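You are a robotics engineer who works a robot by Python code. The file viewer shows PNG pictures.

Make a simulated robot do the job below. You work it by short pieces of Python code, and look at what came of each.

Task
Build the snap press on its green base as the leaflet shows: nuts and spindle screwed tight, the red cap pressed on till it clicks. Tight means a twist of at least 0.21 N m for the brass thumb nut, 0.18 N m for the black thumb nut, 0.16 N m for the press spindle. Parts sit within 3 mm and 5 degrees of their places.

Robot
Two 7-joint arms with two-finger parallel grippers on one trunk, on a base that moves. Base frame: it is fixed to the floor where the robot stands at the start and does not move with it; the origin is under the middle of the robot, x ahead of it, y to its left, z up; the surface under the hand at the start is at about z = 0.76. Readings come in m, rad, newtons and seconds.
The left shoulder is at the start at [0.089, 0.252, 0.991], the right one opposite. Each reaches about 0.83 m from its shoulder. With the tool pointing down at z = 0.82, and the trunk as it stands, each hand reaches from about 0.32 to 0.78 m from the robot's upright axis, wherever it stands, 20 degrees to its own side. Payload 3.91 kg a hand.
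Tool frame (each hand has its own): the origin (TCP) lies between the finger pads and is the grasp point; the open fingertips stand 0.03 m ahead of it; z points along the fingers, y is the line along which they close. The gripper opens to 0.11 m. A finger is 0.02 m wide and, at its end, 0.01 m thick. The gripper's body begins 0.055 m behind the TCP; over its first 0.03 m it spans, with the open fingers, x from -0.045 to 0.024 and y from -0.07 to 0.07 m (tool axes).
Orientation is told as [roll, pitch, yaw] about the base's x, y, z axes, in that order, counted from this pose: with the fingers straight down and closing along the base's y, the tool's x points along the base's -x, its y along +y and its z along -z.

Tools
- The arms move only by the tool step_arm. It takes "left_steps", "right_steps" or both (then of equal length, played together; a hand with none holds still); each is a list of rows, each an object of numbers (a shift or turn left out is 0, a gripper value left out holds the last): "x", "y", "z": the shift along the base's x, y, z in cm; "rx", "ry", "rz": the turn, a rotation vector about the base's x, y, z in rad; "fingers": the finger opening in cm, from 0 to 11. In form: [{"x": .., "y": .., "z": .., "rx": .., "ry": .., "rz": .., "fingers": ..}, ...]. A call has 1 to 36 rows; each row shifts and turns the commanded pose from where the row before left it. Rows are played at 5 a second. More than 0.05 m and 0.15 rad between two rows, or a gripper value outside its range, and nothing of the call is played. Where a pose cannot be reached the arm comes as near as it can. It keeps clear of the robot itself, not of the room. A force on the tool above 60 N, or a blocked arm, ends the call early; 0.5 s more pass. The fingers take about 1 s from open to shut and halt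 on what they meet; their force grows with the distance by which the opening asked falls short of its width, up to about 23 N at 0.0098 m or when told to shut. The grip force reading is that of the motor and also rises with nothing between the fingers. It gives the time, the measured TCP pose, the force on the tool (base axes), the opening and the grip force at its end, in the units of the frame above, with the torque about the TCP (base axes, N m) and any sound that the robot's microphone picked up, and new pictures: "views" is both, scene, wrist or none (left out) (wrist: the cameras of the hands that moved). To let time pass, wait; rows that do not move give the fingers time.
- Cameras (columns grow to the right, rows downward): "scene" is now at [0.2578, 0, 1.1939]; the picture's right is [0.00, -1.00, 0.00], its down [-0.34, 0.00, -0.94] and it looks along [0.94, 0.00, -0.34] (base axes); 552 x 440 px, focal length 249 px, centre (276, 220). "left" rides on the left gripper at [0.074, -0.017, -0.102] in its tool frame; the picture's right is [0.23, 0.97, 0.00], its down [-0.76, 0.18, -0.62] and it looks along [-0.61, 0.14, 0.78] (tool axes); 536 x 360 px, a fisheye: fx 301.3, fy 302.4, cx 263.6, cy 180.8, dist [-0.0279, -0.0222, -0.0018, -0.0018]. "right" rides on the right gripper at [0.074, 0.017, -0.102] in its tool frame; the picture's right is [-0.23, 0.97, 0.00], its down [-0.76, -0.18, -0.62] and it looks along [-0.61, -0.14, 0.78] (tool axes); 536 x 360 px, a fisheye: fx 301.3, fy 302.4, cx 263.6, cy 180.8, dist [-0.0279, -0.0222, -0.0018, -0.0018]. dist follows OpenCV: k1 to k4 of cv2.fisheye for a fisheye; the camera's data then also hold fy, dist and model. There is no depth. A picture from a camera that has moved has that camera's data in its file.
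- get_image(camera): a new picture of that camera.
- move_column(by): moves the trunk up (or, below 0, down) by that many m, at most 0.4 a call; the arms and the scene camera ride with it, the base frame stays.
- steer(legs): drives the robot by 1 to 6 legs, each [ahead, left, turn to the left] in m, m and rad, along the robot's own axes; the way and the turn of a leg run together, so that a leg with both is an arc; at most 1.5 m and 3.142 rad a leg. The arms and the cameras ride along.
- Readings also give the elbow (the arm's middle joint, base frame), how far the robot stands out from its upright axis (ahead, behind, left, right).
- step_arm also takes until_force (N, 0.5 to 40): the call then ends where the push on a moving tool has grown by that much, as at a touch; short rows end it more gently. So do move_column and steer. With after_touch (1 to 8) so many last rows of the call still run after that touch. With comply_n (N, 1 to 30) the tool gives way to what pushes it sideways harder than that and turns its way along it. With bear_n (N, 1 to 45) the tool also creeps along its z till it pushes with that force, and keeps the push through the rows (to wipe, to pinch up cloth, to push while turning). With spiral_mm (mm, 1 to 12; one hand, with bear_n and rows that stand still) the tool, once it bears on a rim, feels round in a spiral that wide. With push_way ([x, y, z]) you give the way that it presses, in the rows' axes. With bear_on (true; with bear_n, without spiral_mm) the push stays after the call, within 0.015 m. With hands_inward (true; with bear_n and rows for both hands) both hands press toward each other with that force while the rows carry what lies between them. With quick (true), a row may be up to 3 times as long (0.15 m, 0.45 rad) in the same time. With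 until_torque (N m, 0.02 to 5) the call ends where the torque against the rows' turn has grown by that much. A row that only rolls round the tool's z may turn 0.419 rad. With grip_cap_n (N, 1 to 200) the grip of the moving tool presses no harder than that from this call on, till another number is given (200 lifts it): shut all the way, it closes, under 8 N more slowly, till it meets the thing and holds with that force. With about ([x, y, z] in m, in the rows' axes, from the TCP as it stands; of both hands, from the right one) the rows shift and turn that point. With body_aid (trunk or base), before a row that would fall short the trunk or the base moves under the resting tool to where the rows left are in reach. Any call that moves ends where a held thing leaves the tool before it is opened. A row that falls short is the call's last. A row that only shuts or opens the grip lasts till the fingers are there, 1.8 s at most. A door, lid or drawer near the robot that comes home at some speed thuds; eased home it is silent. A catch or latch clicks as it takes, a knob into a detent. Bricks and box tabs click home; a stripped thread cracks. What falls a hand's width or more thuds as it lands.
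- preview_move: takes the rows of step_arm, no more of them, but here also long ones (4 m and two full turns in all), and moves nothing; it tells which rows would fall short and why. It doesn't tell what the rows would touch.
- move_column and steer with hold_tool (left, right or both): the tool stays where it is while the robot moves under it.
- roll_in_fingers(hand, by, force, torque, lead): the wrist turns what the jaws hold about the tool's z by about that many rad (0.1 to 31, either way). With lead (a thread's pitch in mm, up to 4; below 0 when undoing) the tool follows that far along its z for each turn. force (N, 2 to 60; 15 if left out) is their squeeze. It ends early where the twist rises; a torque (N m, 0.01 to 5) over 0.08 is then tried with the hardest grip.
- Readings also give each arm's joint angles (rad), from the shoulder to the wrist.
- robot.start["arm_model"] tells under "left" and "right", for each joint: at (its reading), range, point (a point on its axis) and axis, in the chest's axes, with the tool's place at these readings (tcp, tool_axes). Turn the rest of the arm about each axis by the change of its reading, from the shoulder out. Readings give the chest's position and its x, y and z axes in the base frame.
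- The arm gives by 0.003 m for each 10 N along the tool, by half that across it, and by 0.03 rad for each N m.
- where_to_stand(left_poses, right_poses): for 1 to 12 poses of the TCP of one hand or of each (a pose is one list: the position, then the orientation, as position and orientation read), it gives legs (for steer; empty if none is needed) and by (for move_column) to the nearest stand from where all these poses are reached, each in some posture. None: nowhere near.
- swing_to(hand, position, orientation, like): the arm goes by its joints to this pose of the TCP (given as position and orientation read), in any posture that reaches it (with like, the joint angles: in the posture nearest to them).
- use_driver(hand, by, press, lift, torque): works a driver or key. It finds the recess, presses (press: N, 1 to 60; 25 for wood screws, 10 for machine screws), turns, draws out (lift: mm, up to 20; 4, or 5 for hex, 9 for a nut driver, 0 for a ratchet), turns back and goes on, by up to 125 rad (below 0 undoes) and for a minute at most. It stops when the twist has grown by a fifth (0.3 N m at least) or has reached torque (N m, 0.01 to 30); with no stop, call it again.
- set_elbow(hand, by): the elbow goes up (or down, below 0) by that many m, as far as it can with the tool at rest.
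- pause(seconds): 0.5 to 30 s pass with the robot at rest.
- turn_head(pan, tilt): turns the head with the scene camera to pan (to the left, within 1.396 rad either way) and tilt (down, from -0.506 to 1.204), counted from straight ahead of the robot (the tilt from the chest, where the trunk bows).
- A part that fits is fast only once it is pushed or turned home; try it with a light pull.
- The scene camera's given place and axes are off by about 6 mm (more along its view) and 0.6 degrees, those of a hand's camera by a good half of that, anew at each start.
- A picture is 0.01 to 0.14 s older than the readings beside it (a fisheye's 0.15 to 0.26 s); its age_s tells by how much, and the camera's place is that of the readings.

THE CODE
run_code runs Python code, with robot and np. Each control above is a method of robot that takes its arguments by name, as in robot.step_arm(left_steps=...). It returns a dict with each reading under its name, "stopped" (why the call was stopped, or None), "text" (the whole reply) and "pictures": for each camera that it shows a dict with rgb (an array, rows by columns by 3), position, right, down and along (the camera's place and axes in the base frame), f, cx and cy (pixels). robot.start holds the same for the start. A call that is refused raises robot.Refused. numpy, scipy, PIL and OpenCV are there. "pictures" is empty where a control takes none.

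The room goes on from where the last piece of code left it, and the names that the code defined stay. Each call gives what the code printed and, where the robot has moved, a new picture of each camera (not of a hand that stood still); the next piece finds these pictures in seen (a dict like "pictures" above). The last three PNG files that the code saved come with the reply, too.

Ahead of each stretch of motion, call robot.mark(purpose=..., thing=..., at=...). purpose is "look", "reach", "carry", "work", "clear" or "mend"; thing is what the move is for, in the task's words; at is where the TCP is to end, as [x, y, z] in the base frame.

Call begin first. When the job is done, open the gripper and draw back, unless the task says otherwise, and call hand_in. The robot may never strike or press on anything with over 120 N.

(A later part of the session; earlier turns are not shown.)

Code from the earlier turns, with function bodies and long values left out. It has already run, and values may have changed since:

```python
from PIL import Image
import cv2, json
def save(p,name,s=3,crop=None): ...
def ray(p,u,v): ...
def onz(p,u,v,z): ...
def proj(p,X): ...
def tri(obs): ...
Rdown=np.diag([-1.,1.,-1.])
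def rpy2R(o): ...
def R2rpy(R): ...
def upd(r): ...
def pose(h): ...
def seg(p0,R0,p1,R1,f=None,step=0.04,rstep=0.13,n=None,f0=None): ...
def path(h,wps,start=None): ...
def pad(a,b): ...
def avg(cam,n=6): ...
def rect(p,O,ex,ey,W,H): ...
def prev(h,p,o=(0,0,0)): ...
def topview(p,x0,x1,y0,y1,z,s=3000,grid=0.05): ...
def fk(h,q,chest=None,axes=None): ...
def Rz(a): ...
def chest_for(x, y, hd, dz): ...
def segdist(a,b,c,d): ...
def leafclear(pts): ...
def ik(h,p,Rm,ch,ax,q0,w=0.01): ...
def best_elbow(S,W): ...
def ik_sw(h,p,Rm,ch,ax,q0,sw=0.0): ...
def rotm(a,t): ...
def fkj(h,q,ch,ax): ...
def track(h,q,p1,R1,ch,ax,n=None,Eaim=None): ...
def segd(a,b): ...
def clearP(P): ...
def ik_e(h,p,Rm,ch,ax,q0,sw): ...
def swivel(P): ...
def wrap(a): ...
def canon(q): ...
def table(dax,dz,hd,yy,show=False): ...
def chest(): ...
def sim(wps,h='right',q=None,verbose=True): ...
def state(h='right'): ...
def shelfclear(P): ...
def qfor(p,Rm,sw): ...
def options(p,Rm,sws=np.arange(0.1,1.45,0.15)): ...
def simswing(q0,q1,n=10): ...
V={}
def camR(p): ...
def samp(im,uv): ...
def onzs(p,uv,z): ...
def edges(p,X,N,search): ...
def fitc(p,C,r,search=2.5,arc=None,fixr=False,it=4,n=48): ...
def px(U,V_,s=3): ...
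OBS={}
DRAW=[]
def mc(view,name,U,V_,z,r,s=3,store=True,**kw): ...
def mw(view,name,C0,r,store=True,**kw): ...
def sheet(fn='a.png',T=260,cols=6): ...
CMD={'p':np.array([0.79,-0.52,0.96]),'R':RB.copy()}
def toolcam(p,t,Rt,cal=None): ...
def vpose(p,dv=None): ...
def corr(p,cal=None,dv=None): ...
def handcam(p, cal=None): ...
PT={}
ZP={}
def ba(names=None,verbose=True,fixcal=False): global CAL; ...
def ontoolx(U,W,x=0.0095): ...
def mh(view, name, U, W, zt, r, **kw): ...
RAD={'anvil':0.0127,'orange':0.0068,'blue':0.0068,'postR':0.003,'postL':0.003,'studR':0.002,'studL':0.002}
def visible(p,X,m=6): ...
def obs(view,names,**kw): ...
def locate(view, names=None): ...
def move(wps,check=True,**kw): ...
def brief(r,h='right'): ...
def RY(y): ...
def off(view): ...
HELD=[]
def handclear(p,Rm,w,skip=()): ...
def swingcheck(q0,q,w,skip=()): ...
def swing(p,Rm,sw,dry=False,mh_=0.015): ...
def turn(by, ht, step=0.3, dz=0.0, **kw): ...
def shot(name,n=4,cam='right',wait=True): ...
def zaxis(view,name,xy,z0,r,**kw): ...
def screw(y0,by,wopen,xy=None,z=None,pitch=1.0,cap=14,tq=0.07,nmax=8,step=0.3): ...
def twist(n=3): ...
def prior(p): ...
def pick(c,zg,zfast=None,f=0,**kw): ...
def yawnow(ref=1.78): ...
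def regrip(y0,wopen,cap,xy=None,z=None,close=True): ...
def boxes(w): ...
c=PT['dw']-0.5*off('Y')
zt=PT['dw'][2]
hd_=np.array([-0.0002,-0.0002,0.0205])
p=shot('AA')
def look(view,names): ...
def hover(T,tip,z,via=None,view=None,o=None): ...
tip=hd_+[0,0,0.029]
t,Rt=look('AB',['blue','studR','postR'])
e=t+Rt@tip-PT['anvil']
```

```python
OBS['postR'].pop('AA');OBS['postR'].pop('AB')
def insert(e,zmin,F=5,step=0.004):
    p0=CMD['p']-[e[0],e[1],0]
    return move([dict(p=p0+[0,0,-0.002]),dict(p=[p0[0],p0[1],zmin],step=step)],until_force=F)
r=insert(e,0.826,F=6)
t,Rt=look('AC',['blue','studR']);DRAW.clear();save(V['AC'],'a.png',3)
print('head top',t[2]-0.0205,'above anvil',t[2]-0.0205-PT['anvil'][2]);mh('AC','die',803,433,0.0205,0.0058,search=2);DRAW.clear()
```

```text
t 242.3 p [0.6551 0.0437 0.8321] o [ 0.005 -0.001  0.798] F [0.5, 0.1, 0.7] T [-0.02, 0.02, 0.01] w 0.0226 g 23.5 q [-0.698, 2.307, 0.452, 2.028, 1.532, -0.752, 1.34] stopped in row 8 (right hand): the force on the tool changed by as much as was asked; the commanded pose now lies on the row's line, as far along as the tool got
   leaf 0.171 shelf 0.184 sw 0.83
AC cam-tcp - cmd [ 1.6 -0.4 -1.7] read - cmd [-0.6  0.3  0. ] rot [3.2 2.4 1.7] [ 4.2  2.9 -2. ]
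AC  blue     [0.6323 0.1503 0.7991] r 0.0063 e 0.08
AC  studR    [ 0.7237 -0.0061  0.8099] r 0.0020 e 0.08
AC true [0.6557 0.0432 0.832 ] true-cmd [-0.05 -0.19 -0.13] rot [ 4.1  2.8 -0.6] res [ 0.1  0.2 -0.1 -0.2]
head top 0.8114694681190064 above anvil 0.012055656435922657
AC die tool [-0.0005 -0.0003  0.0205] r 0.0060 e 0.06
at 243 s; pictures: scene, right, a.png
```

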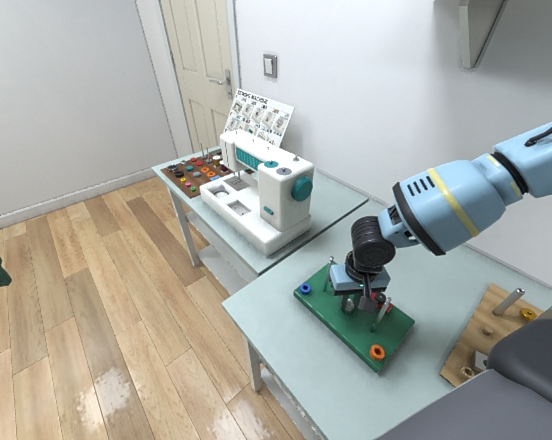

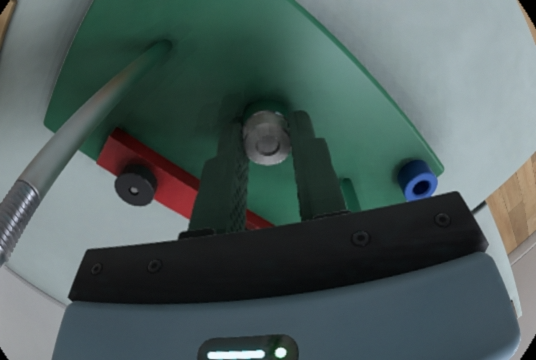

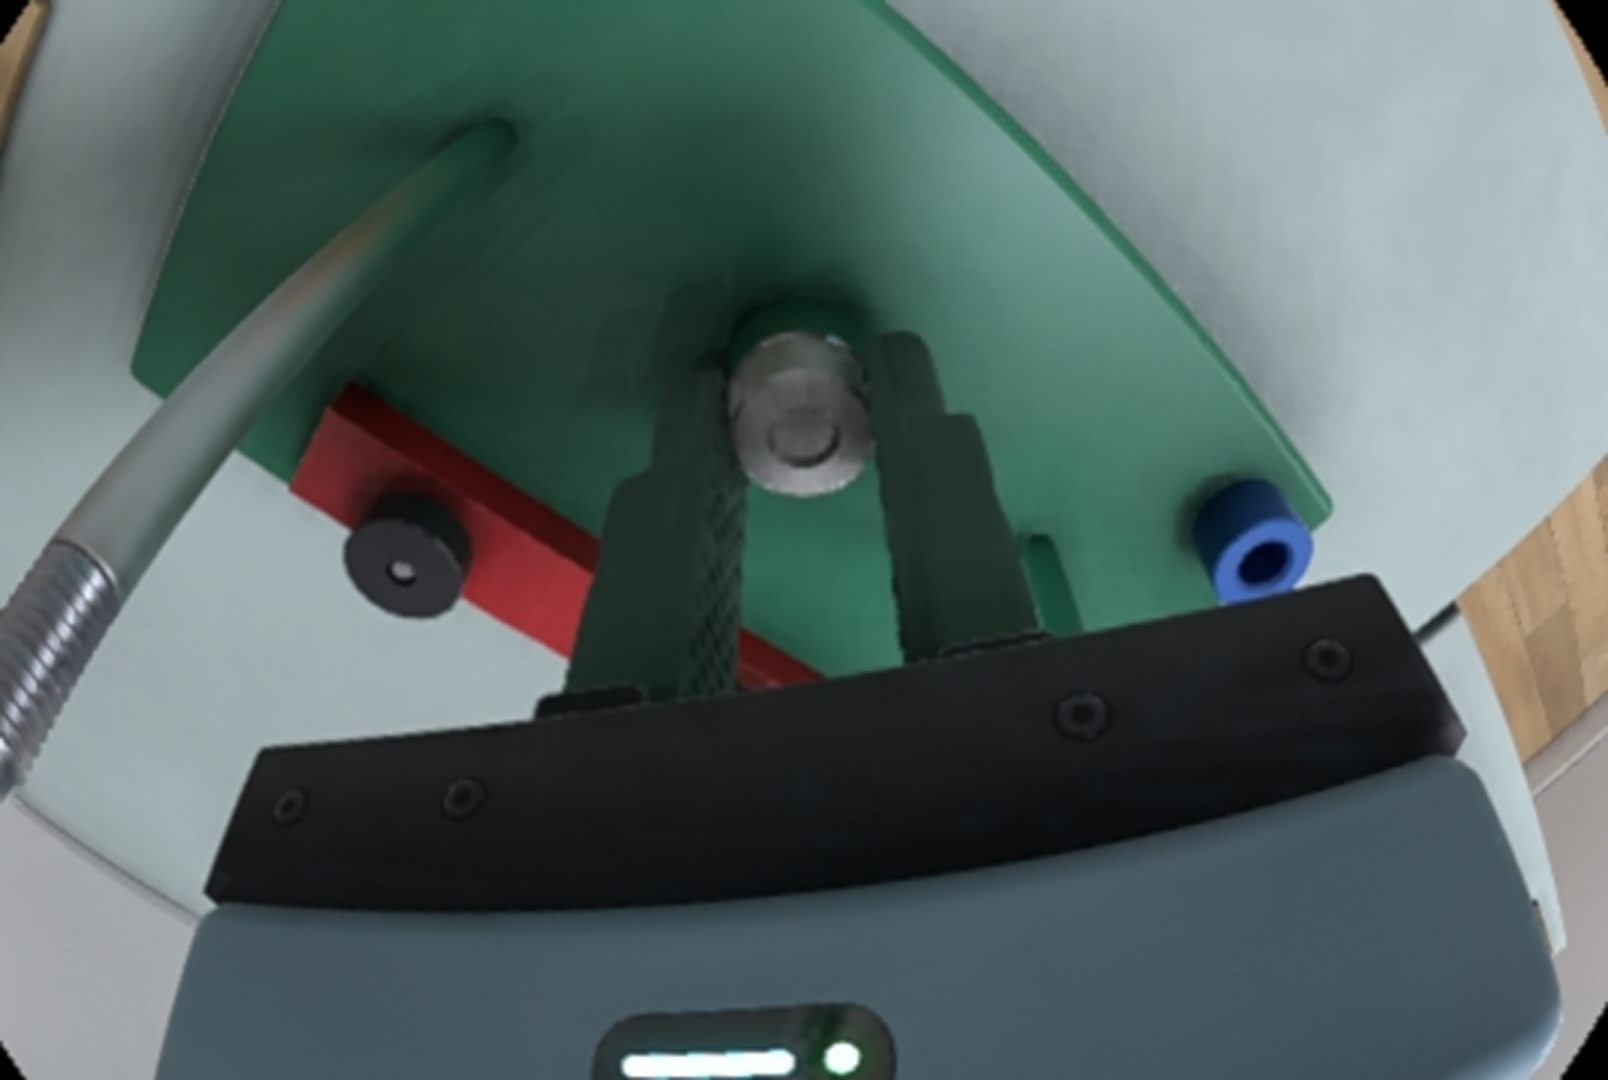

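```python
HELD[:]=[]
robot.mark(purpose="clear",thing="white die",at=[0.68,0.035,0.90])
move([dict(f=3.4),dict(p=[CMD['p'][0],CMD['p'][1],0.87],step=0.02),dict(p=[0.685,0.035,0.905])])
robot.mark(purpose="reach",thing="blue die",at=[0.6866,-0.2639,0.8135])
swing([0.6866,-0.2639,0.855],RY(1.43),0.55)
p=shot('AD');save(p,'a.png',3)
RAD.update(db=0.012,do=0.012)
obs('AD',['db','ram2','ram3'],search=3);mc('AD','do',726,80,0.793,0.012);sheet('b.png')
```

```text
t 244.5 p [0.6853 0.0349 0.904 ] o [0.001 0.001 0.798] F [0.3, -0.5, -0.3] T [0.03, 0.01, 0.02] w 0.0338 g 0.2 q [-0.457, 2.182, 0.422, 2.061, 1.693, -0.929, 1.143]
   leaf 0.178 shelf 0.157 sw 0.94
swing leaf 0.109 sink 0.000 (0.0353, 'postR/body') [ 0.74  2.14 -1.38  2.42  1.15 -0.54  0.27]
t 248.4 p [ 0.6863 -0.2632  0.8546] o [0.001 0.004 1.427] F [0.8, -0.1, 0.5] T [0.0, -0.02, 0.0] w 0.0338 g 0.0 q [0.733, 2.14, -1.365, 2.423, 1.161, -0.541, 0.274]
   leaf 0.110 shelf 0.173 sw 0.55
AD cam-tcp - cmd [ 1.1 -0.6 -1.3] read - cmd [-0.2  0.9 -0.3] rot [-5.3 -0.8 -2.9] [-3.8  1.6 -4. ]
AD  db       [ 0.6868 -0.2639  0.7929] r 0.0114 e 0.11
AD  ram2     [ 0.7482 -0.3076  0.7792] r 0.0064 e 0.05
AD  ram3     [ 0.7385 -0.2388  0.7797] r 0.0084 e 0.22
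AD  do       [ 0.679  -0.3187  0.793 ] r 0.0117 e 0.10
at 249 s; pictures: scene, right, a.png, b.png
```

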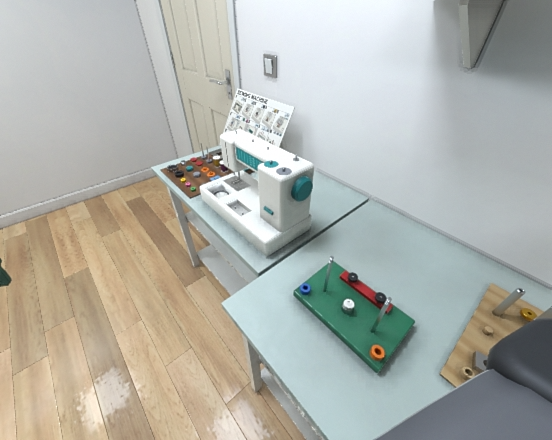

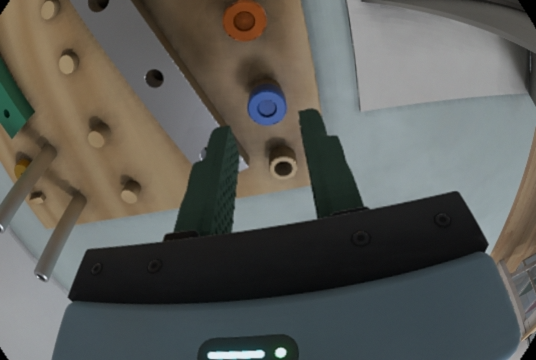

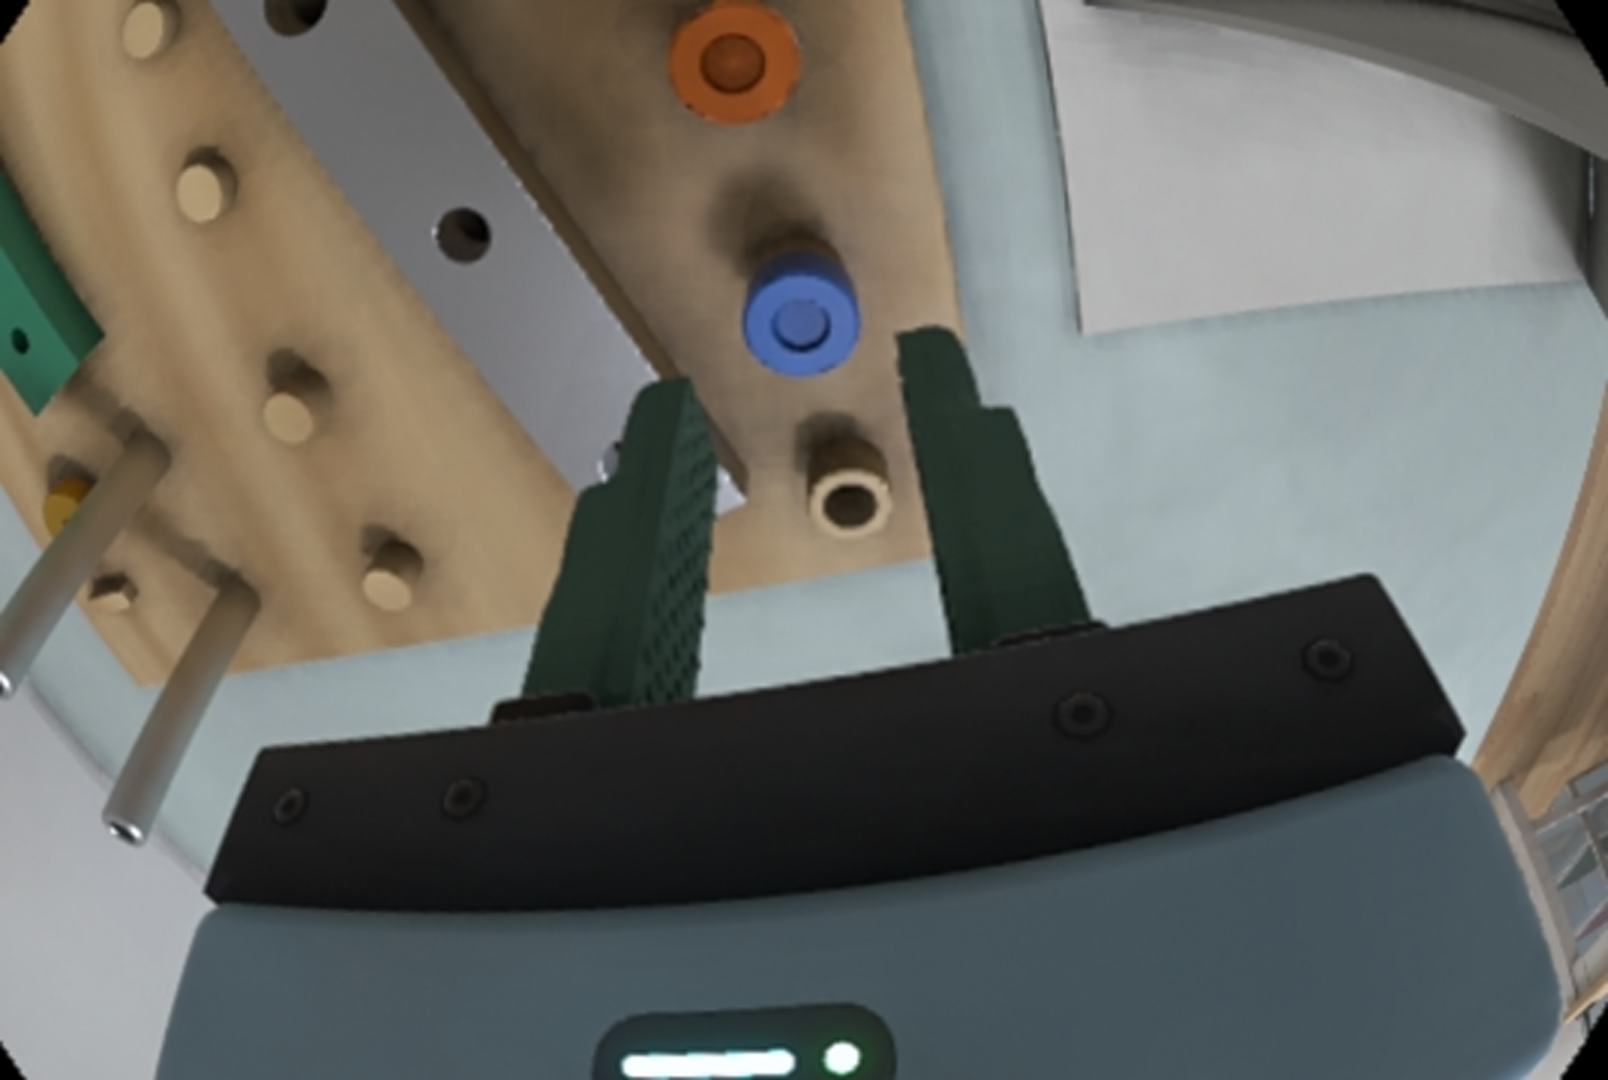

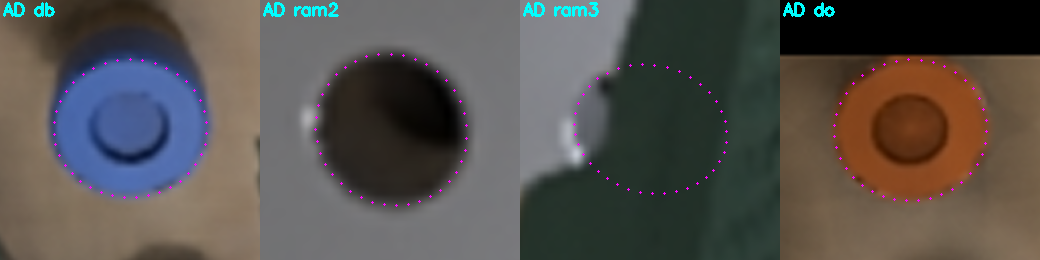

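```python
OBS['ram3'].pop('AD')
def fingermask(p):
    hc=handcam(p);w=p['w'];m=np.zeros((360,536),np.uint8)
    for n,a,b in boxes(w):
        if n in('body','motor','wrist','cam'):continue
        X=np.array([[x,y,z] for x in(a[0],b[0]) for y in(a[1],b[1]) for z in np.linspace(a[2],b[2],4)])@Rdown
        cv2.fillConvexPoly(m,cv2.convexHull(proj(hc,X).astype(np.int32)),1)
    return m
def visible(p,X,m=6):
    u,v=proj(p,X)[0]
    if not(m<u<536-m and m<v<360-m):return False
    if v>249+(u-87)*(191-249)/(459-87)-m and 70<u<480:return False
    return not fingermask(p)[int(v)-m:int(v)+m+1,int(u)-m:int(u)+m+1].any()
locate('AD',['db','ram2'])
c=PT['db']-0.5*off('AD')
pick(c,PT['db'][2]+0.0205,zfast=0.84)
p=shot('AE')
a=mh('AE','die',803,433,0.0205,0.0058,search=3);b=mh('AE','dieo',803,433,0.0205,0.012,search=3,arc=[(-0.9,0.9),(2.3,4.0)],fixr=True);hd_=(a+b)/2;obs('AE',['do'] if 'do' in PT else []);sheet('b.png')
options([0.632,0.151,0.985],RY(2.3),np.arange(0.75,1.3,0.1));print();options([0.632,0.151,0.832],RY(2.3),np.arange(0.75,1.3,0.1))
q=qfor([0.632,0.151,0.985],RY(2.3),1.0)[0];ch,ax=chest();q2,e,o=track('right',q,np.array([0.632,0.151,0.83]),RY(2.3),ch,ax);print(q2,e)
```

```text
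AD true [ 0.6867 -0.2636  0.8547] true-cmd [ 0.07  0.26 -0.32] rot [-4.5  0.2 -2.9] res [ 0.1 -0.3 -0.   0.4]
t 249.5 p [ 0.6877 -0.2624  0.8385] o [0.001 0.004 1.426] F [0.2, -0.6, -0.2] T [-0.03, -0.01, 0.02] w 0.0338 g 0.1 q [0.738, 2.086, -1.393, 2.398, 1.091, -0.548, 0.326]
   leaf 0.109 shelf 0.170 sw 0.55
t 251.2 p [ 0.687  -0.2637  0.8143] o [0.001 0.004 1.426] F [0.5, 0.1, -0.3] T [-0.01, -0.01, 0.0] w 0.0338 g 0.1 q [0.749, 2.002, -1.436, 2.353, 0.991, -0.557, 0.4]
   leaf 0.111 shelf 0.172 sw 0.55
t 251.7 p [ 0.687  -0.2638  0.8143] o [0.001 0.004 1.426] F [0.0, -0.7, -0.3] T [-0.01, -0.02, 0.01] w 0.0227 g 22.9 q [0.749, 2.002, -1.436, 2.353, 0.991, -0.557, 0.4]
   leaf 0.111 shelf 0.172 sw 0.55
AE cam-tcp - cmd [0.7 0.3 0.6] read - cmd [0.5 0.2 0.9] rot [-3.1 -3.  -3.1] [-3.8  1.6 -4. ]
AE die tool [-0.0004 -0.0002  0.0205] r 0.0060 e 0.05
AE dieo tool [0.0003 0.     0.0205] r 0.0120 e 0.14
 sw 0.75 [-0.43  2.59  0.54  1.82  2.14 -0.94 -0.44] margin -0.03 j2 leaf 0.198 shelf 0.208
 sw 0.85 [-0.48  2.53  0.63  1.82  2.05 -1.01 -0.39] margin 0.04 j2 leaf 0.195 shelf 0.196
 sw 0.95 [-0.54  2.47  0.73  1.82  1.98 -1.09 -0.35] margin 0.10 j2 leaf 0.191 shelf 0.187
 sw 1.05 [-0.61  2.42  0.84  1.82  1.91 -1.16 -0.32] margin 0.15 j2 leaf 0.185 shelf 0.184
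 sw 1.15 [-0.69  2.37  0.96  1.82  1.84 -1.24 -0.29] margin 0.20 j2 leaf 0.179 shelf 0.186
 sw 1.25 [-0.78  2.33  1.09  1.82  1.77 -1.32 -0.27] margin 0.24 j2 leaf 0.172 shelf 0.192

 sw 0.75 [-0.81  2.62  0.56  1.72  1.85 -0.74 -0.28] margin -0.05 j2 leaf 0.179 shelf 0.234
 sw 0.85 [-0.86  2.56  0.66  1.72  1.77 -0.81 -0.26] margin 0.01 j2 leaf 0.172 shelf 0.232
 sw 0.95 [-0.92  2.5   0.76  1.72  1.7  -0.89 -0.24] margin 0.06 j2 leaf 0.165 shelf 0.234
 sw 1.05 [-0.99  2.45  0.87  1.72  1.63 -0.97 -0.23] margin 0.11 j2 leaf 0.157 shelf 0.240
 sw 1.15 [-1.06  2.41  0.99  1.72  1.57 -1.05 -0.23] margin 0.09 j1 leaf 0.148 shelf 0.249
 sw 1.25 [-1.15  2.37  1.12  1.72  1.5  -1.13 -0.23] margin 0.00 j1 leaf 0.138 shelf 0.261
[-0.8851  2.5371  0.6953  1.7157  1.7397 -0.84   -0.2473] 3.608224830031759e-16
at 252 s; pictures: scene, right, b.png
```

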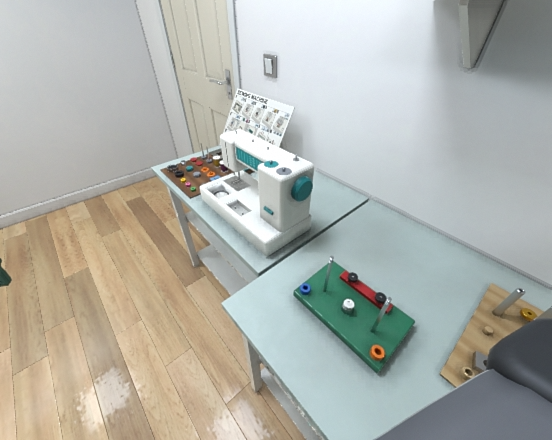

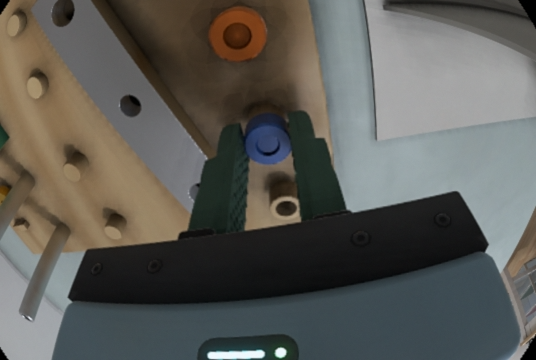

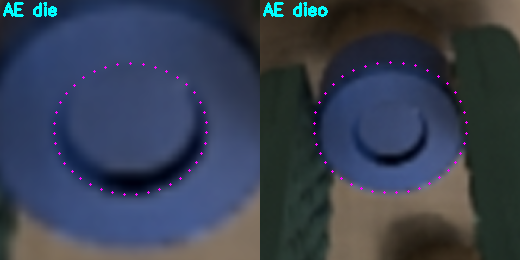

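```python
mc('AE','do',712,102,0.793,0.012);DRAW.clear()
HELD[:]=[('die',(-0.012,-0.012,0.02),(0.012,0.012,0.052))]
robot.mark(purpose="carry",thing="blue die",at=[0.6321,0.1508,0.832])
move([dict(p=[CMD['p'][0],CMD['p'][1],0.845],step=0.011),dict(p=[0.745,-0.2,0.96])])
swing([0.628,0.152,0.99],RY(2.3),1.15)
t,Rt=look('AF',['blue','anvil','postL','studL','studR']);sheet('b.png');save(V['AF'],'a.png',3)
```

```text
AE  do       [ 0.6789 -0.319   0.793 ] r 0.0120 e 0.18
t 254.2 p [ 0.7449 -0.2     0.9596] o [0.001 0.004 1.426] F [-0.2, 0.5, 0.7] T [0.0, 0.0, -0.02] w 0.0227 g 22.5 q [0.766, 2.271, -0.951, 2.306, 1.836, -0.812, -0.145]
   leaf 0.198 shelf 0.187 sw 0.77
swing leaf 0.180 sink 0.000 (0.0235, 'postL/die') [-0.68  2.38  0.97  1.82  1.85 -1.25 -0.28]
t 258.4 p [0.6275 0.1522 0.9897] o [-0.004 -0.003  2.295] F [-0.1, 0.3, 0.0] T [0.01, 0.01, 0.03] w 0.0227 g 22.9 q [-0.648, 2.389, 0.922, 1.827, 1.868, -1.215, -0.284]
   leaf 0.182 shelf 0.184 sw 1.11
AF cam-tcp - cmd [ 0.4 -0.3  0. ] read - cmd [-0.5  0.3 -0.1] rot [ 3.8 -1.2 -2.9] [ 4.9 -1.  -5. ]
AF  blue     [0.6329 0.1512 0.7991] r 0.0073 e 0.08
AF  postL    [0.665  0.1136 0.9173] r 0.0031 e 0.26
AF true [0.628  0.1513 0.99  ] true-cmd [ 0.02 -0.69  0.05] rot [ 4.3 -0.3 -3.8] res [ 0.5  0.3 -0.2 -0.3]
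at 259 s; pictures: scene, right, b.png, a.png
```

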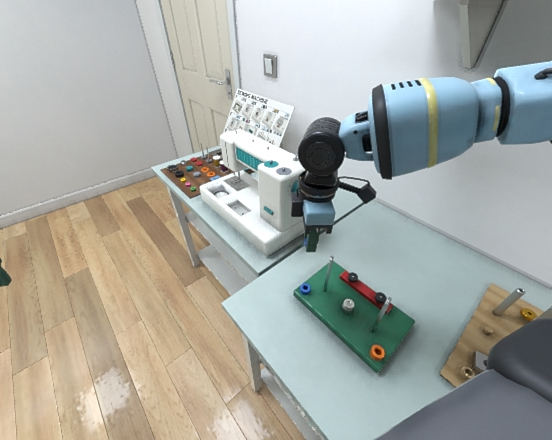

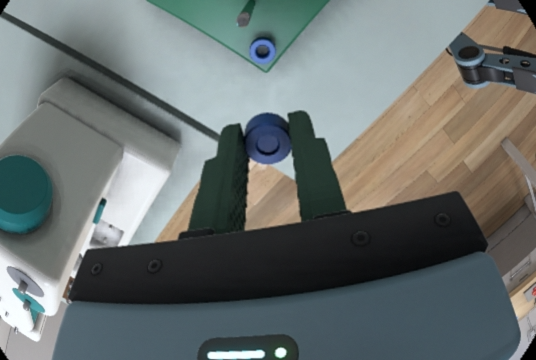

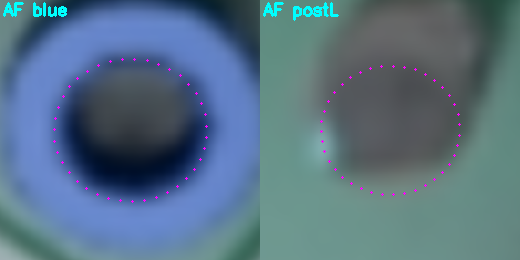

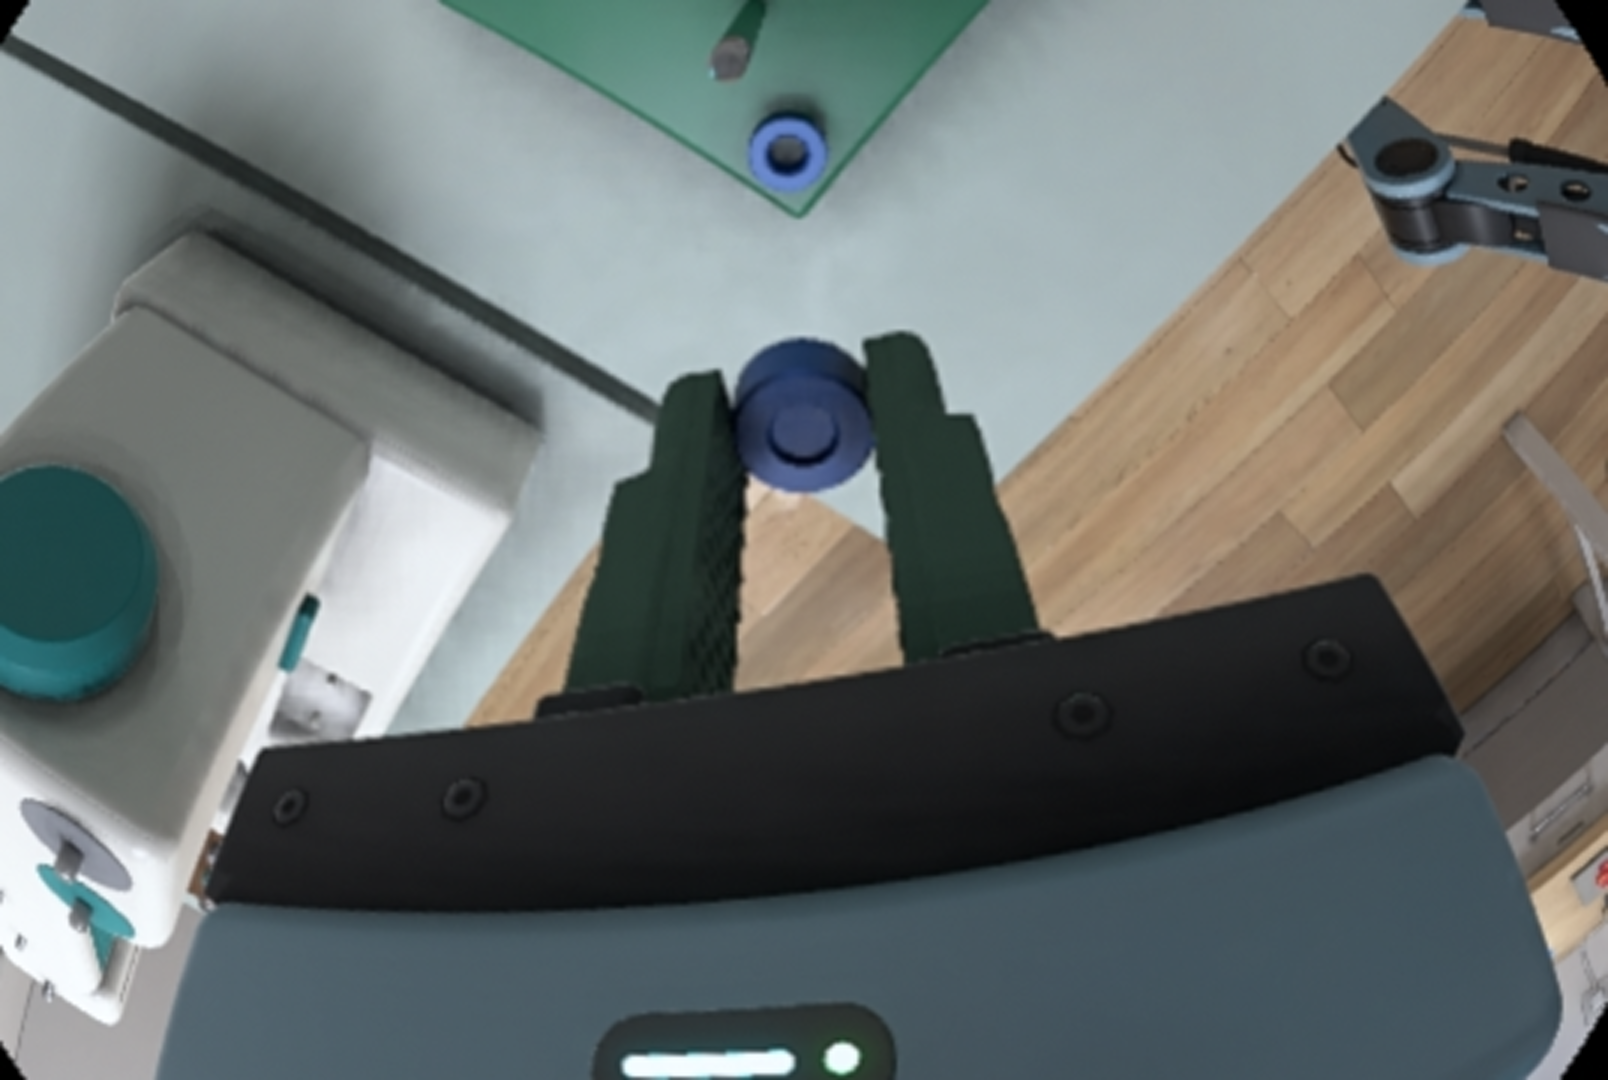

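```python
OBS['postL'].pop('AF')
Sx=avg('scene',4);im=cv2.resize(Sx['rgb'][150:270,270:400],None,fx=10,fy=10,interpolation=cv2.INTER_CUBIC)
tipobs=proj(Sx,t+Rt@np.array([0,0,0.03]))
for n,a,b in boxes(0.0227):
    X=np.array([[x,y,z] for x in(a[0],b[0]) for y in(a[1],b[1]) for z in (a[2],b[2])])@Rt.T+t
    uv=(proj(Sx,X)-[270,150])*10
    for i in range(8):
        for j in range(i):
            if bin(i^j).count('1')==1: cv2.line(im,tuple(uv[i].astype(int).tolist()),tuple(uv[j].astype(int).tolist()),(255,0,255) if n=='cam' else (255,255,0),1)
Image.fromarray(im).save('c.png')
tip=hd_+[0,0,0.029]
hover(PT['blue'],tip,0.888,via=0.93,o=0.5*off('AF'))
t,Rt=look('AG',['blue']);mw('AG','blueo',PT['blue'],0.0127,store=False);sheet('b.png');save(V['AG'],'a.png',3)
e=t+Rt@tip-PT['blue'];print((e*1000).round(2))
```

```text
t 261.0 p [0.6321 0.1498 0.8886] o [-0.004 -0.001  2.295] F [-0.1, -0.3, 0.2] T [0.0, -0.02, 0.0] w 0.0227 g 23.1 q [-0.845, 2.423, 0.857, 1.787, 1.716, -1.035, -0.244]
   leaf 0.169 shelf 0.211 sw 1.05
AG cam-tcp - cmd [ 1.2 -1.8 -0.9] read - cmd [-0.1 -1.3  0.8] rot [ 3.9 -1.1 -3.2] [ 3.4 -2.3 -5. ]
Traceback (most recent call last):
  File "code73", line 6, in look
    return locate(view)
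  File "code37", line 17, in locate
    s=least_squares(f,np.zeros(6),x_scale=1e-3,loss='soft_l1',f_scale=2);p['dv']=s.x;t,Rt=vpose(p)
  File "code37", line 16, in f
    c=toolcam(p,t+dv[3:],Rot.from_rotvec(dv[:3]).as_matrix()@Rt);return np.r_[((proj(c,X)-uv)/0.35).ravel(),dv[:3]/1.3e-3,dv[3:]/0.6e-3]
                                                                                ~~~~^^^^^
  File "code2", line 14, in proj
    X=np.atleast_2d(np.array(X,float))-p['position']
      ~~~~~~~~~~~~~~~~~~~~~~~~~~~~~~~~^~~~~~~~~~~~~~
ValueError: operands could not be broadcast together with shapes (1,0) (3,)
at 261 s; pictures: scene, right, c.png
```

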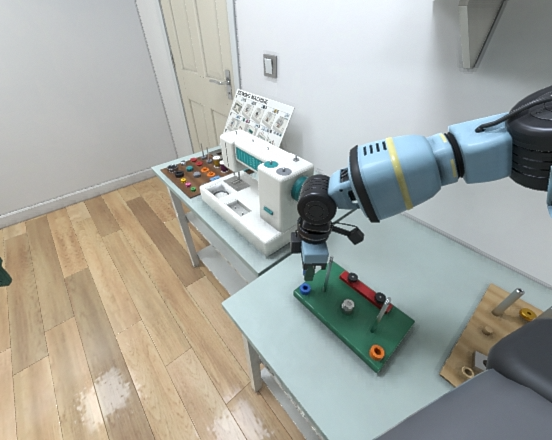

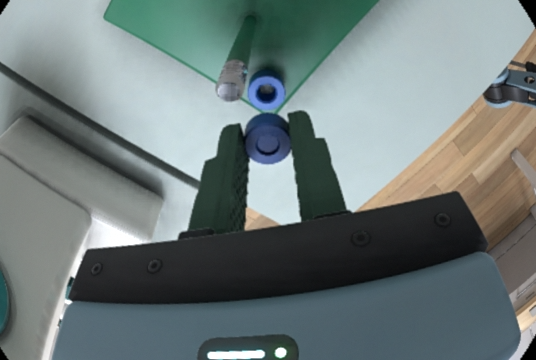

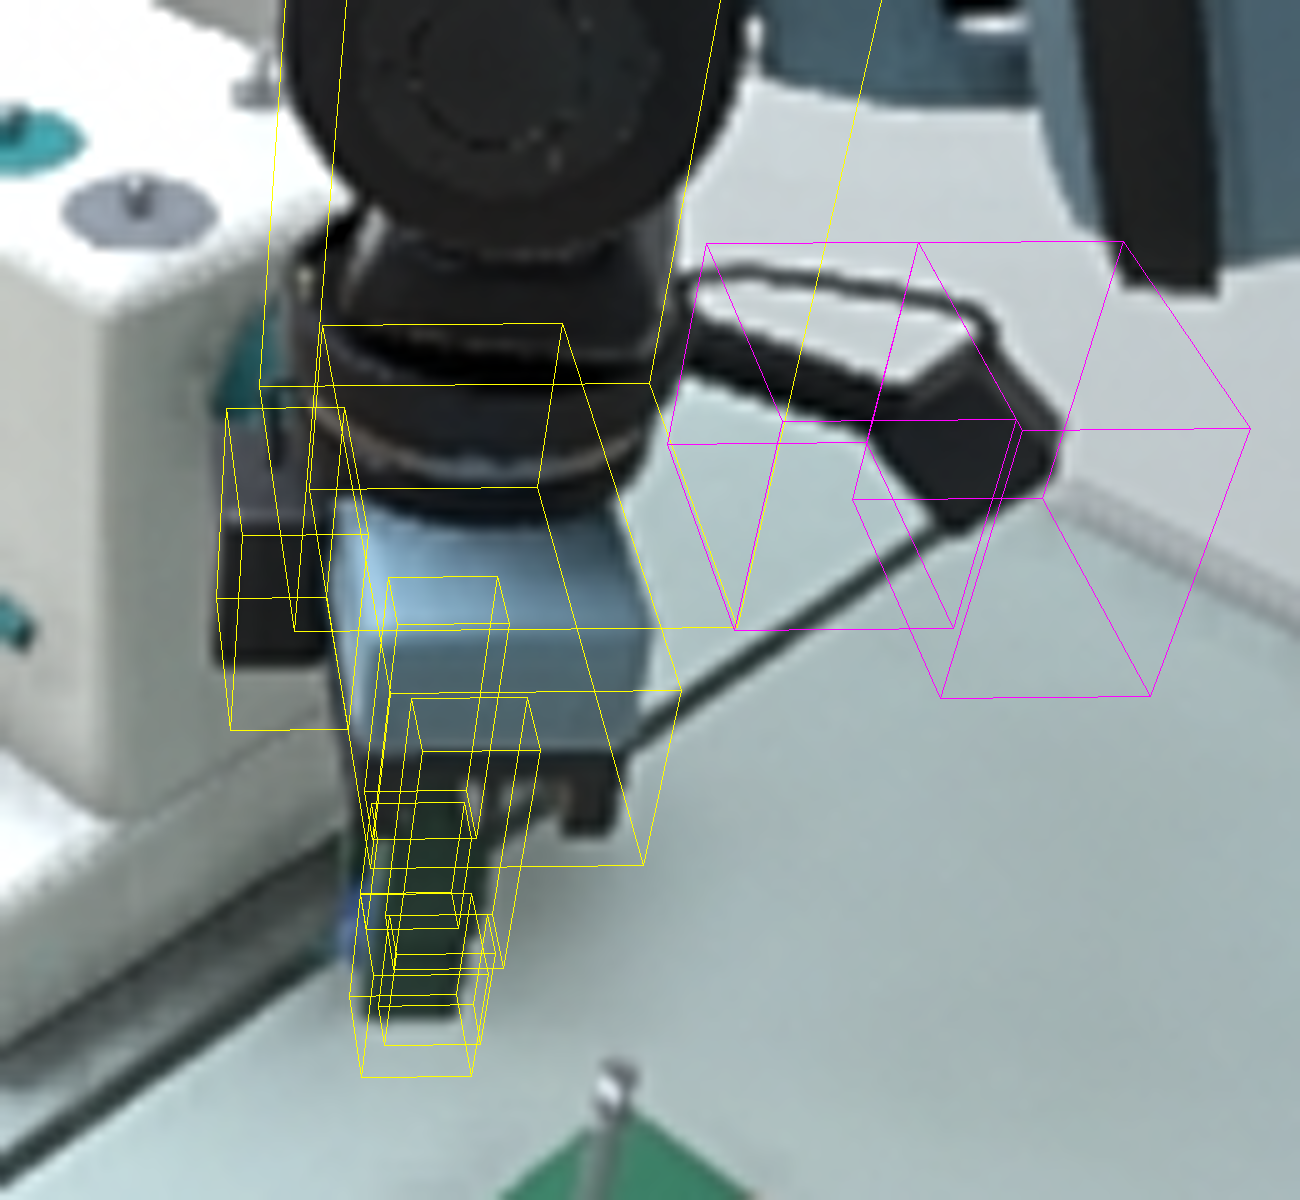

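```python
mw('AG','blue',PT['blue'],0.0068);mw('AG','blueo',PT['blue'],0.0127,store=False,arc=[(1.0,3.6)],fixr=True);t,Rt=locate('AG');sheet('b.png')
e=t+Rt@tip-PT['blue'];print((e*1000).round(2))
p0=CMD['p']-[e[0],e[1],0]
move([dict(p=[p0[0],p0[1],0.857],step=0.012)])
r=insert([0,0],0.826,F=6)
p=shot('AH');save(p,'a.png',3);print('head top above socket',vpose(p)[0][2]-0.0205-PT['blue'][2]);mh('AH','die',803,433,0.0205,0.0058,search=2);DRAW.clear()
```

```text
AG  blue     [0.6322 0.1518 0.7991] r 0.0072 e 0.08
AG  blueo    [0.6297 0.1526 0.7991] r 0.0127 e 0.29
AG true [0.6324 0.1494 0.8877] true-cmd [ 0.19 -1.5  -0.27] rot [ 3.4 -1.7 -4.1] res [ 0.1 -0.2]
[ 0.27 -0.99 39.13]
t 262.4 p [0.6329 0.1509 0.8581] o [-0.004 -0.001  2.295] F [0.0, -0.4, -1.7] T [0.01, 0.01, -0.03] w 0.0227 g 23.2 q [-0.906, 2.45, 0.836, 1.752, 1.681, -0.977, -0.232]
   leaf 0.165 shelf 0.224 sw 1.03
t 264.9 p [0.6319 0.1515 0.8331] o [-0.004 -0.001  2.295] F [0.1, -0.3, 0.6] T [0.0, -0.02, -0.01] w 0.0227 g 23.3 q [-0.956, 2.473, 0.82, 1.719, 1.655, -0.932, -0.225] stopped in row 9 (right hand): the force on the tool changed by as much as was asked; the commanded pose now lies on the row's line, as far along as the tool got
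   leaf 0.161 shelf 0.236 sw 1.00
AH cam-tcp - cmd [-0.5 -1.5 -2.4] read - cmd [-0.  -0.4  0. ] rot [ 4.9 -1.3 -4.4] [ 3.4 -2.3 -5. ]
head top above socket 0.013016037200515806
AH die tool [-0.0006 -0.0002  0.0205] r 0.0057 e 0.12
at 265 s; pictures: scene, right, b.png, a.png
```

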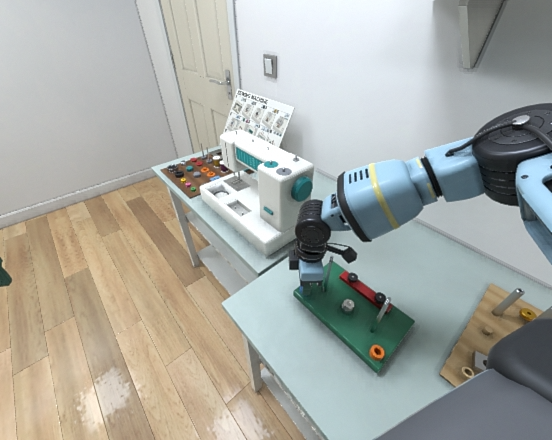

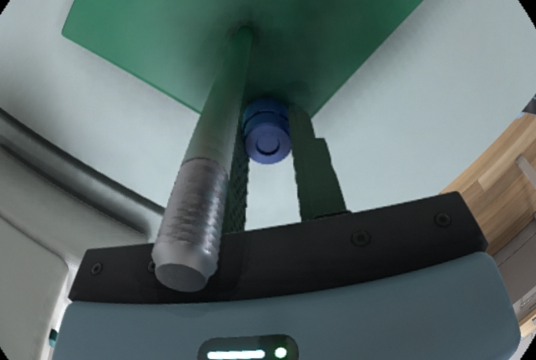

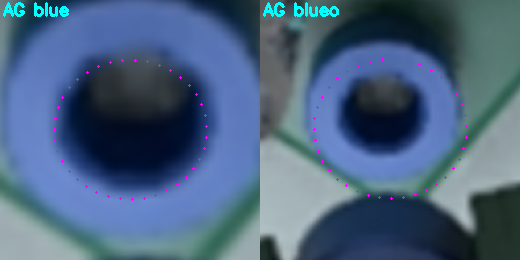

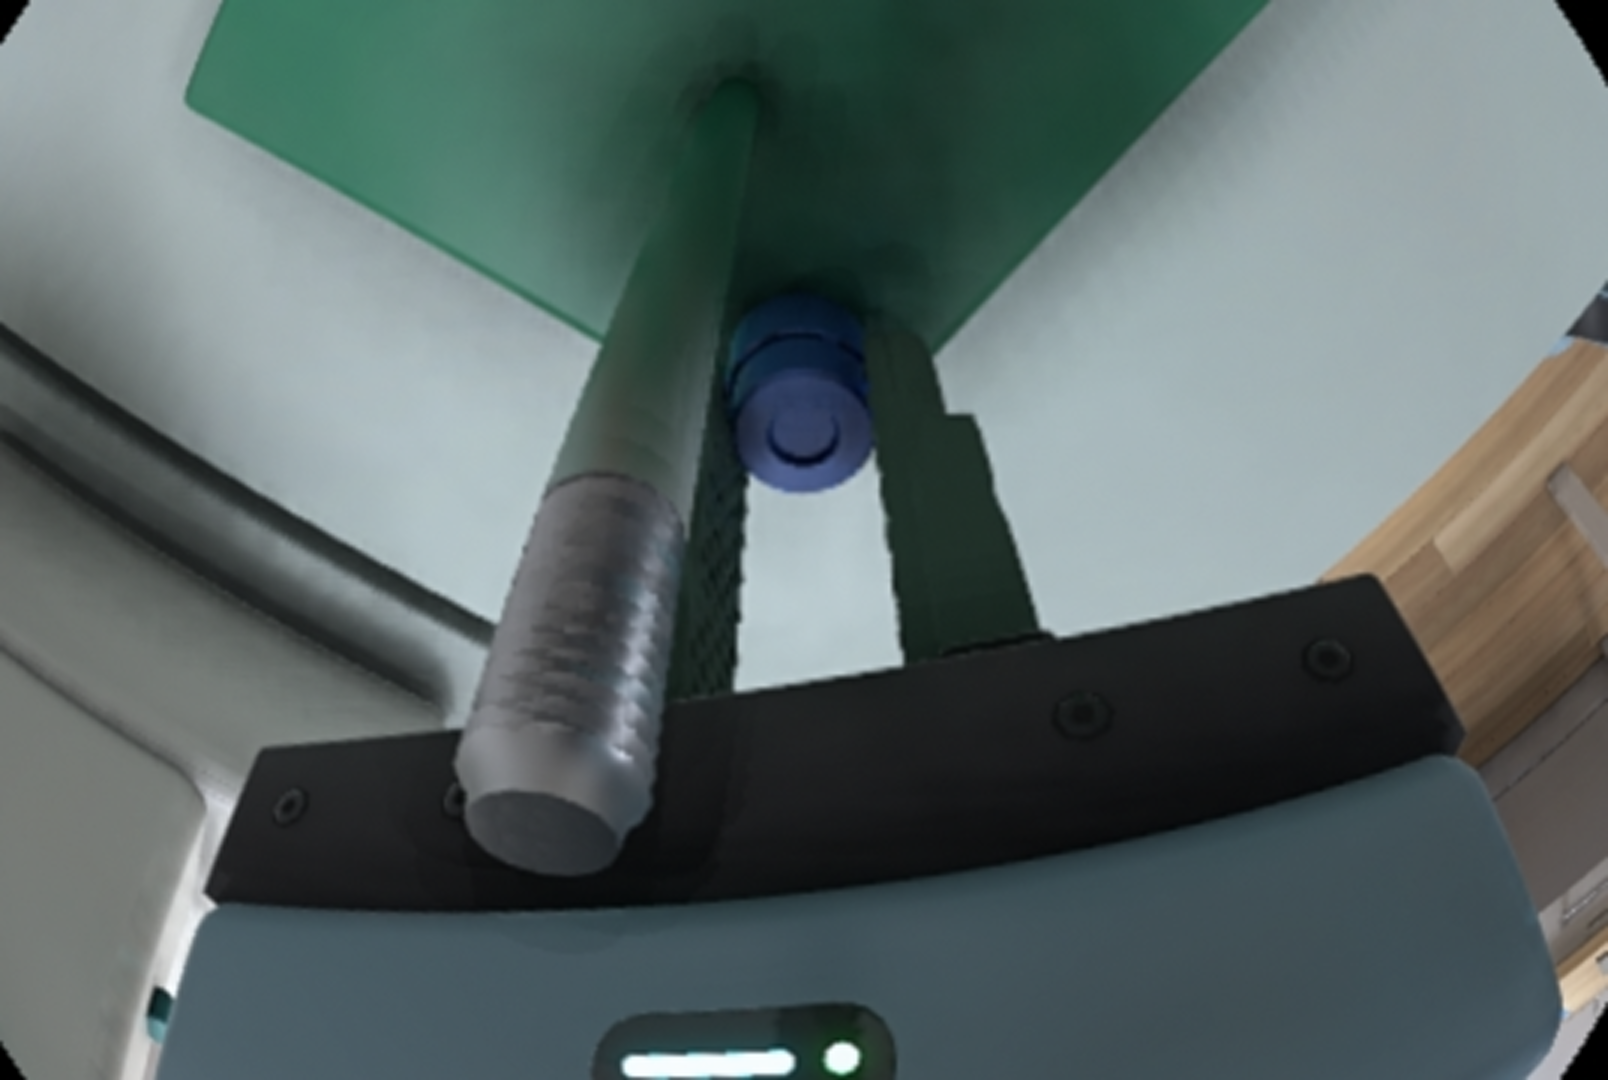

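```python
HELD[:]=[]
ZP['do']=(0.793,0.0005);OBS['do'].pop('M',None);PT['do']=np.array([0.679,-0.3189,0.793])
robot.mark(purpose="clear",thing="blue die",at=[0.632,0.151,0.975])
move([dict(f=3.4),dict(p=[CMD['p'][0],CMD['p'][1],0.86],step=0.015),dict(p=[CMD['p'][0],CMD['p'][1],0.985])])
robot.mark(purpose="reach",thing="orange die",at=[0.679,-0.3189,0.8135])
options([0.679,-0.3189,0.855],RY(1.43),np.arange(0.2,0.8,0.15))
swing([0.679,-0.3189,0.855],RY(1.43),0.45,dry=True)
```

```text
t 267.5 p [0.6306 0.1498 0.9842] o [-0.004 -0.001  2.304] F [0.7, 0.4, -0.3] T [0.01, 0.0, 0.0] w 0.0336 g 0.0 q [-0.648, 2.393, 0.895, 1.826, 1.868, -1.192, -0.3]
   leaf 0.183 shelf 0.184 sw 1.09
 sw 0.20 [ 0.5   2.23 -1.45  2.41  0.82 -0.25  0.52] margin 0.10 j4 leaf 0.110 shelf 0.170
 sw 0.35 [ 0.72  2.22 -1.56  2.41  1.05 -0.37  0.24] margin 0.10 j4 leaf 0.110 shelf 0.183
 sw 0.50 [ 0.94  2.23 -1.67  2.41  1.15 -0.49  0.08] margin 0.10 j4 leaf 0.110 shelf 0.200
 sw 0.65 [ 1.16  2.25 -1.78  2.41  1.2  -0.63 -0.03] margin 0.10 j4 leaf 0.110 shelf 0.221
 sw 0.80 [ 1.36  2.28 -1.87  2.41  1.22 -0.76 -0.11] margin 0.10 j4 leaf 0.110 shelf 0.246
swing leaf 0.110 sink 0.000 (0.0232, 'postL/finger') [ 0.87  2.22 -1.64  2.41  1.12 -0.45  0.12]
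at 267 s; pictures: scene, right
```

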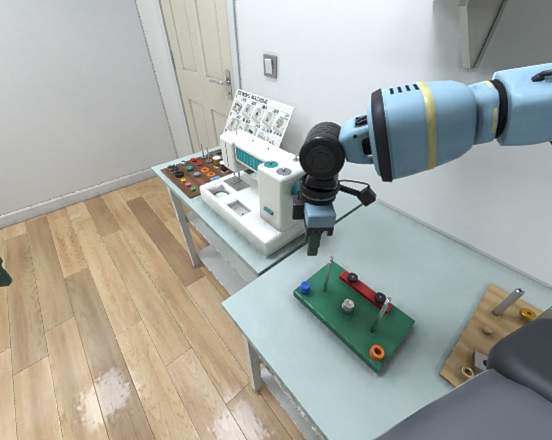

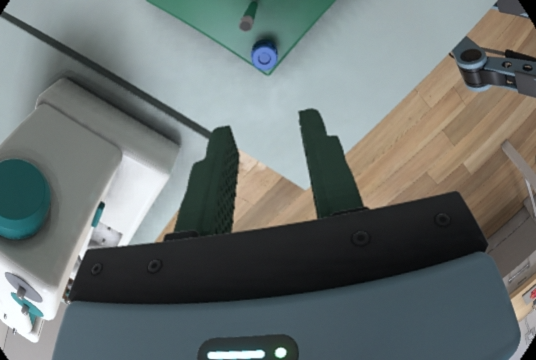

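```python
swing([0.679,-0.3189,0.855],RY(1.43),0.45)
t,Rt=look('AI',['do','ram1','ram2']);mc('AI','updie',726,50,0.801,0.0105,store=False);sheet('b.png');save(V['AI'],'a.png',3)
for z in(0.89,0.87,0.832): options([0.6038,-0.053,z],RY(3.7),[0.6,0.8,1.0]);print()
```

```text
swing leaf 0.110 sink 0.000 (0.0232, 'postL/finger') [ 0.87  2.22 -1.64  2.41  1.12 -0.45  0.12]
t 272.8 p [ 0.6795 -0.3182  0.8549] o [-0.003  0.002  1.43 ] F [-0.8, 0.7, 0.0] T [-0.02, -0.05, 0.03] w 0.0336 g 0.0 q [0.846, 2.224, -1.625, 2.414, 1.103, -0.442, 0.152]
   leaf 0.111 shelf 0.190 sw 0.43
AI cam-tcp - cmd [-0.2  0.2 -0.5] read - cmd [0.7 0.8 0.1] rot [-5.1 -5.   0.8] [-2.4 -2.7  0. ]
AI  do       [ 0.6793 -0.3182  0.793 ] r 0.0113 e 0.11
AI  ram1     [ 0.7584 -0.3768  0.7792] r 0.0086 e 0.09
AI  ram2     [ 0.7491 -0.3072  0.7792] r 0.0064 e 0.07
AI true [ 0.6788 -0.3187  0.8541] true-cmd [-0.17  0.23 -0.86] rot [-3.5 -3.8  1.2] res [ 0.2  0.1  0.3  0.4 -0.4 -0.6]
AI  updie    [ 0.6712 -0.3763  0.801 ] r 0.0093 e 0.26
 sw 0.60 [-0.28  2.42  0.04  2.47  1.34 -0.58 -1.23] margin 0.04 j4 leaf 0.172 shelf 0.167
 sw 0.80 [-0.3   2.24  0.14  2.47  1.34 -0.77 -1.3 ] margin 0.04 j4 leaf 0.168 shelf 0.149
 sw 1.00 [-0.37  2.06  0.28  2.47  1.33 -0.96 -1.36] margin 0.04 j4 leaf 0.159 shelf 0.156

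 sw 0.60 [-0.37  2.4   0.06  2.44  1.24 -0.58 -1.15] margin 0.07 j4 leaf 0.166 shelf 0.165
 sw 0.80 [-0.4   2.22  0.17  2.44  1.26 -0.77 -1.25] margin 0.07 j4 leaf 0.160 shelf 0.153
 sw 1.00 [-0.48  2.05  0.33  2.44  1.26 -0.95 -1.33] margin 0.07 j4 leaf 0.151 shelf 0.165

 sw 0.60 [-0.54  2.39  0.12  2.39  1.07 -0.59 -1.04] margin 0.13 j4 leaf 0.158 shelf 0.171
 sw 0.80 [-0.59  2.21  0.24  2.39  1.12 -0.76 -1.17] margin 0.13 j4 leaf 0.150 shelf 0.169
 sw 1.00 [-0.7   2.04  0.43  2.39  1.14 -0.94 -1.28] margin 0.13 j4 leaf 0.139 shelf 0.187
at 273 s; pictures: scene, right, b.png, a.png
```

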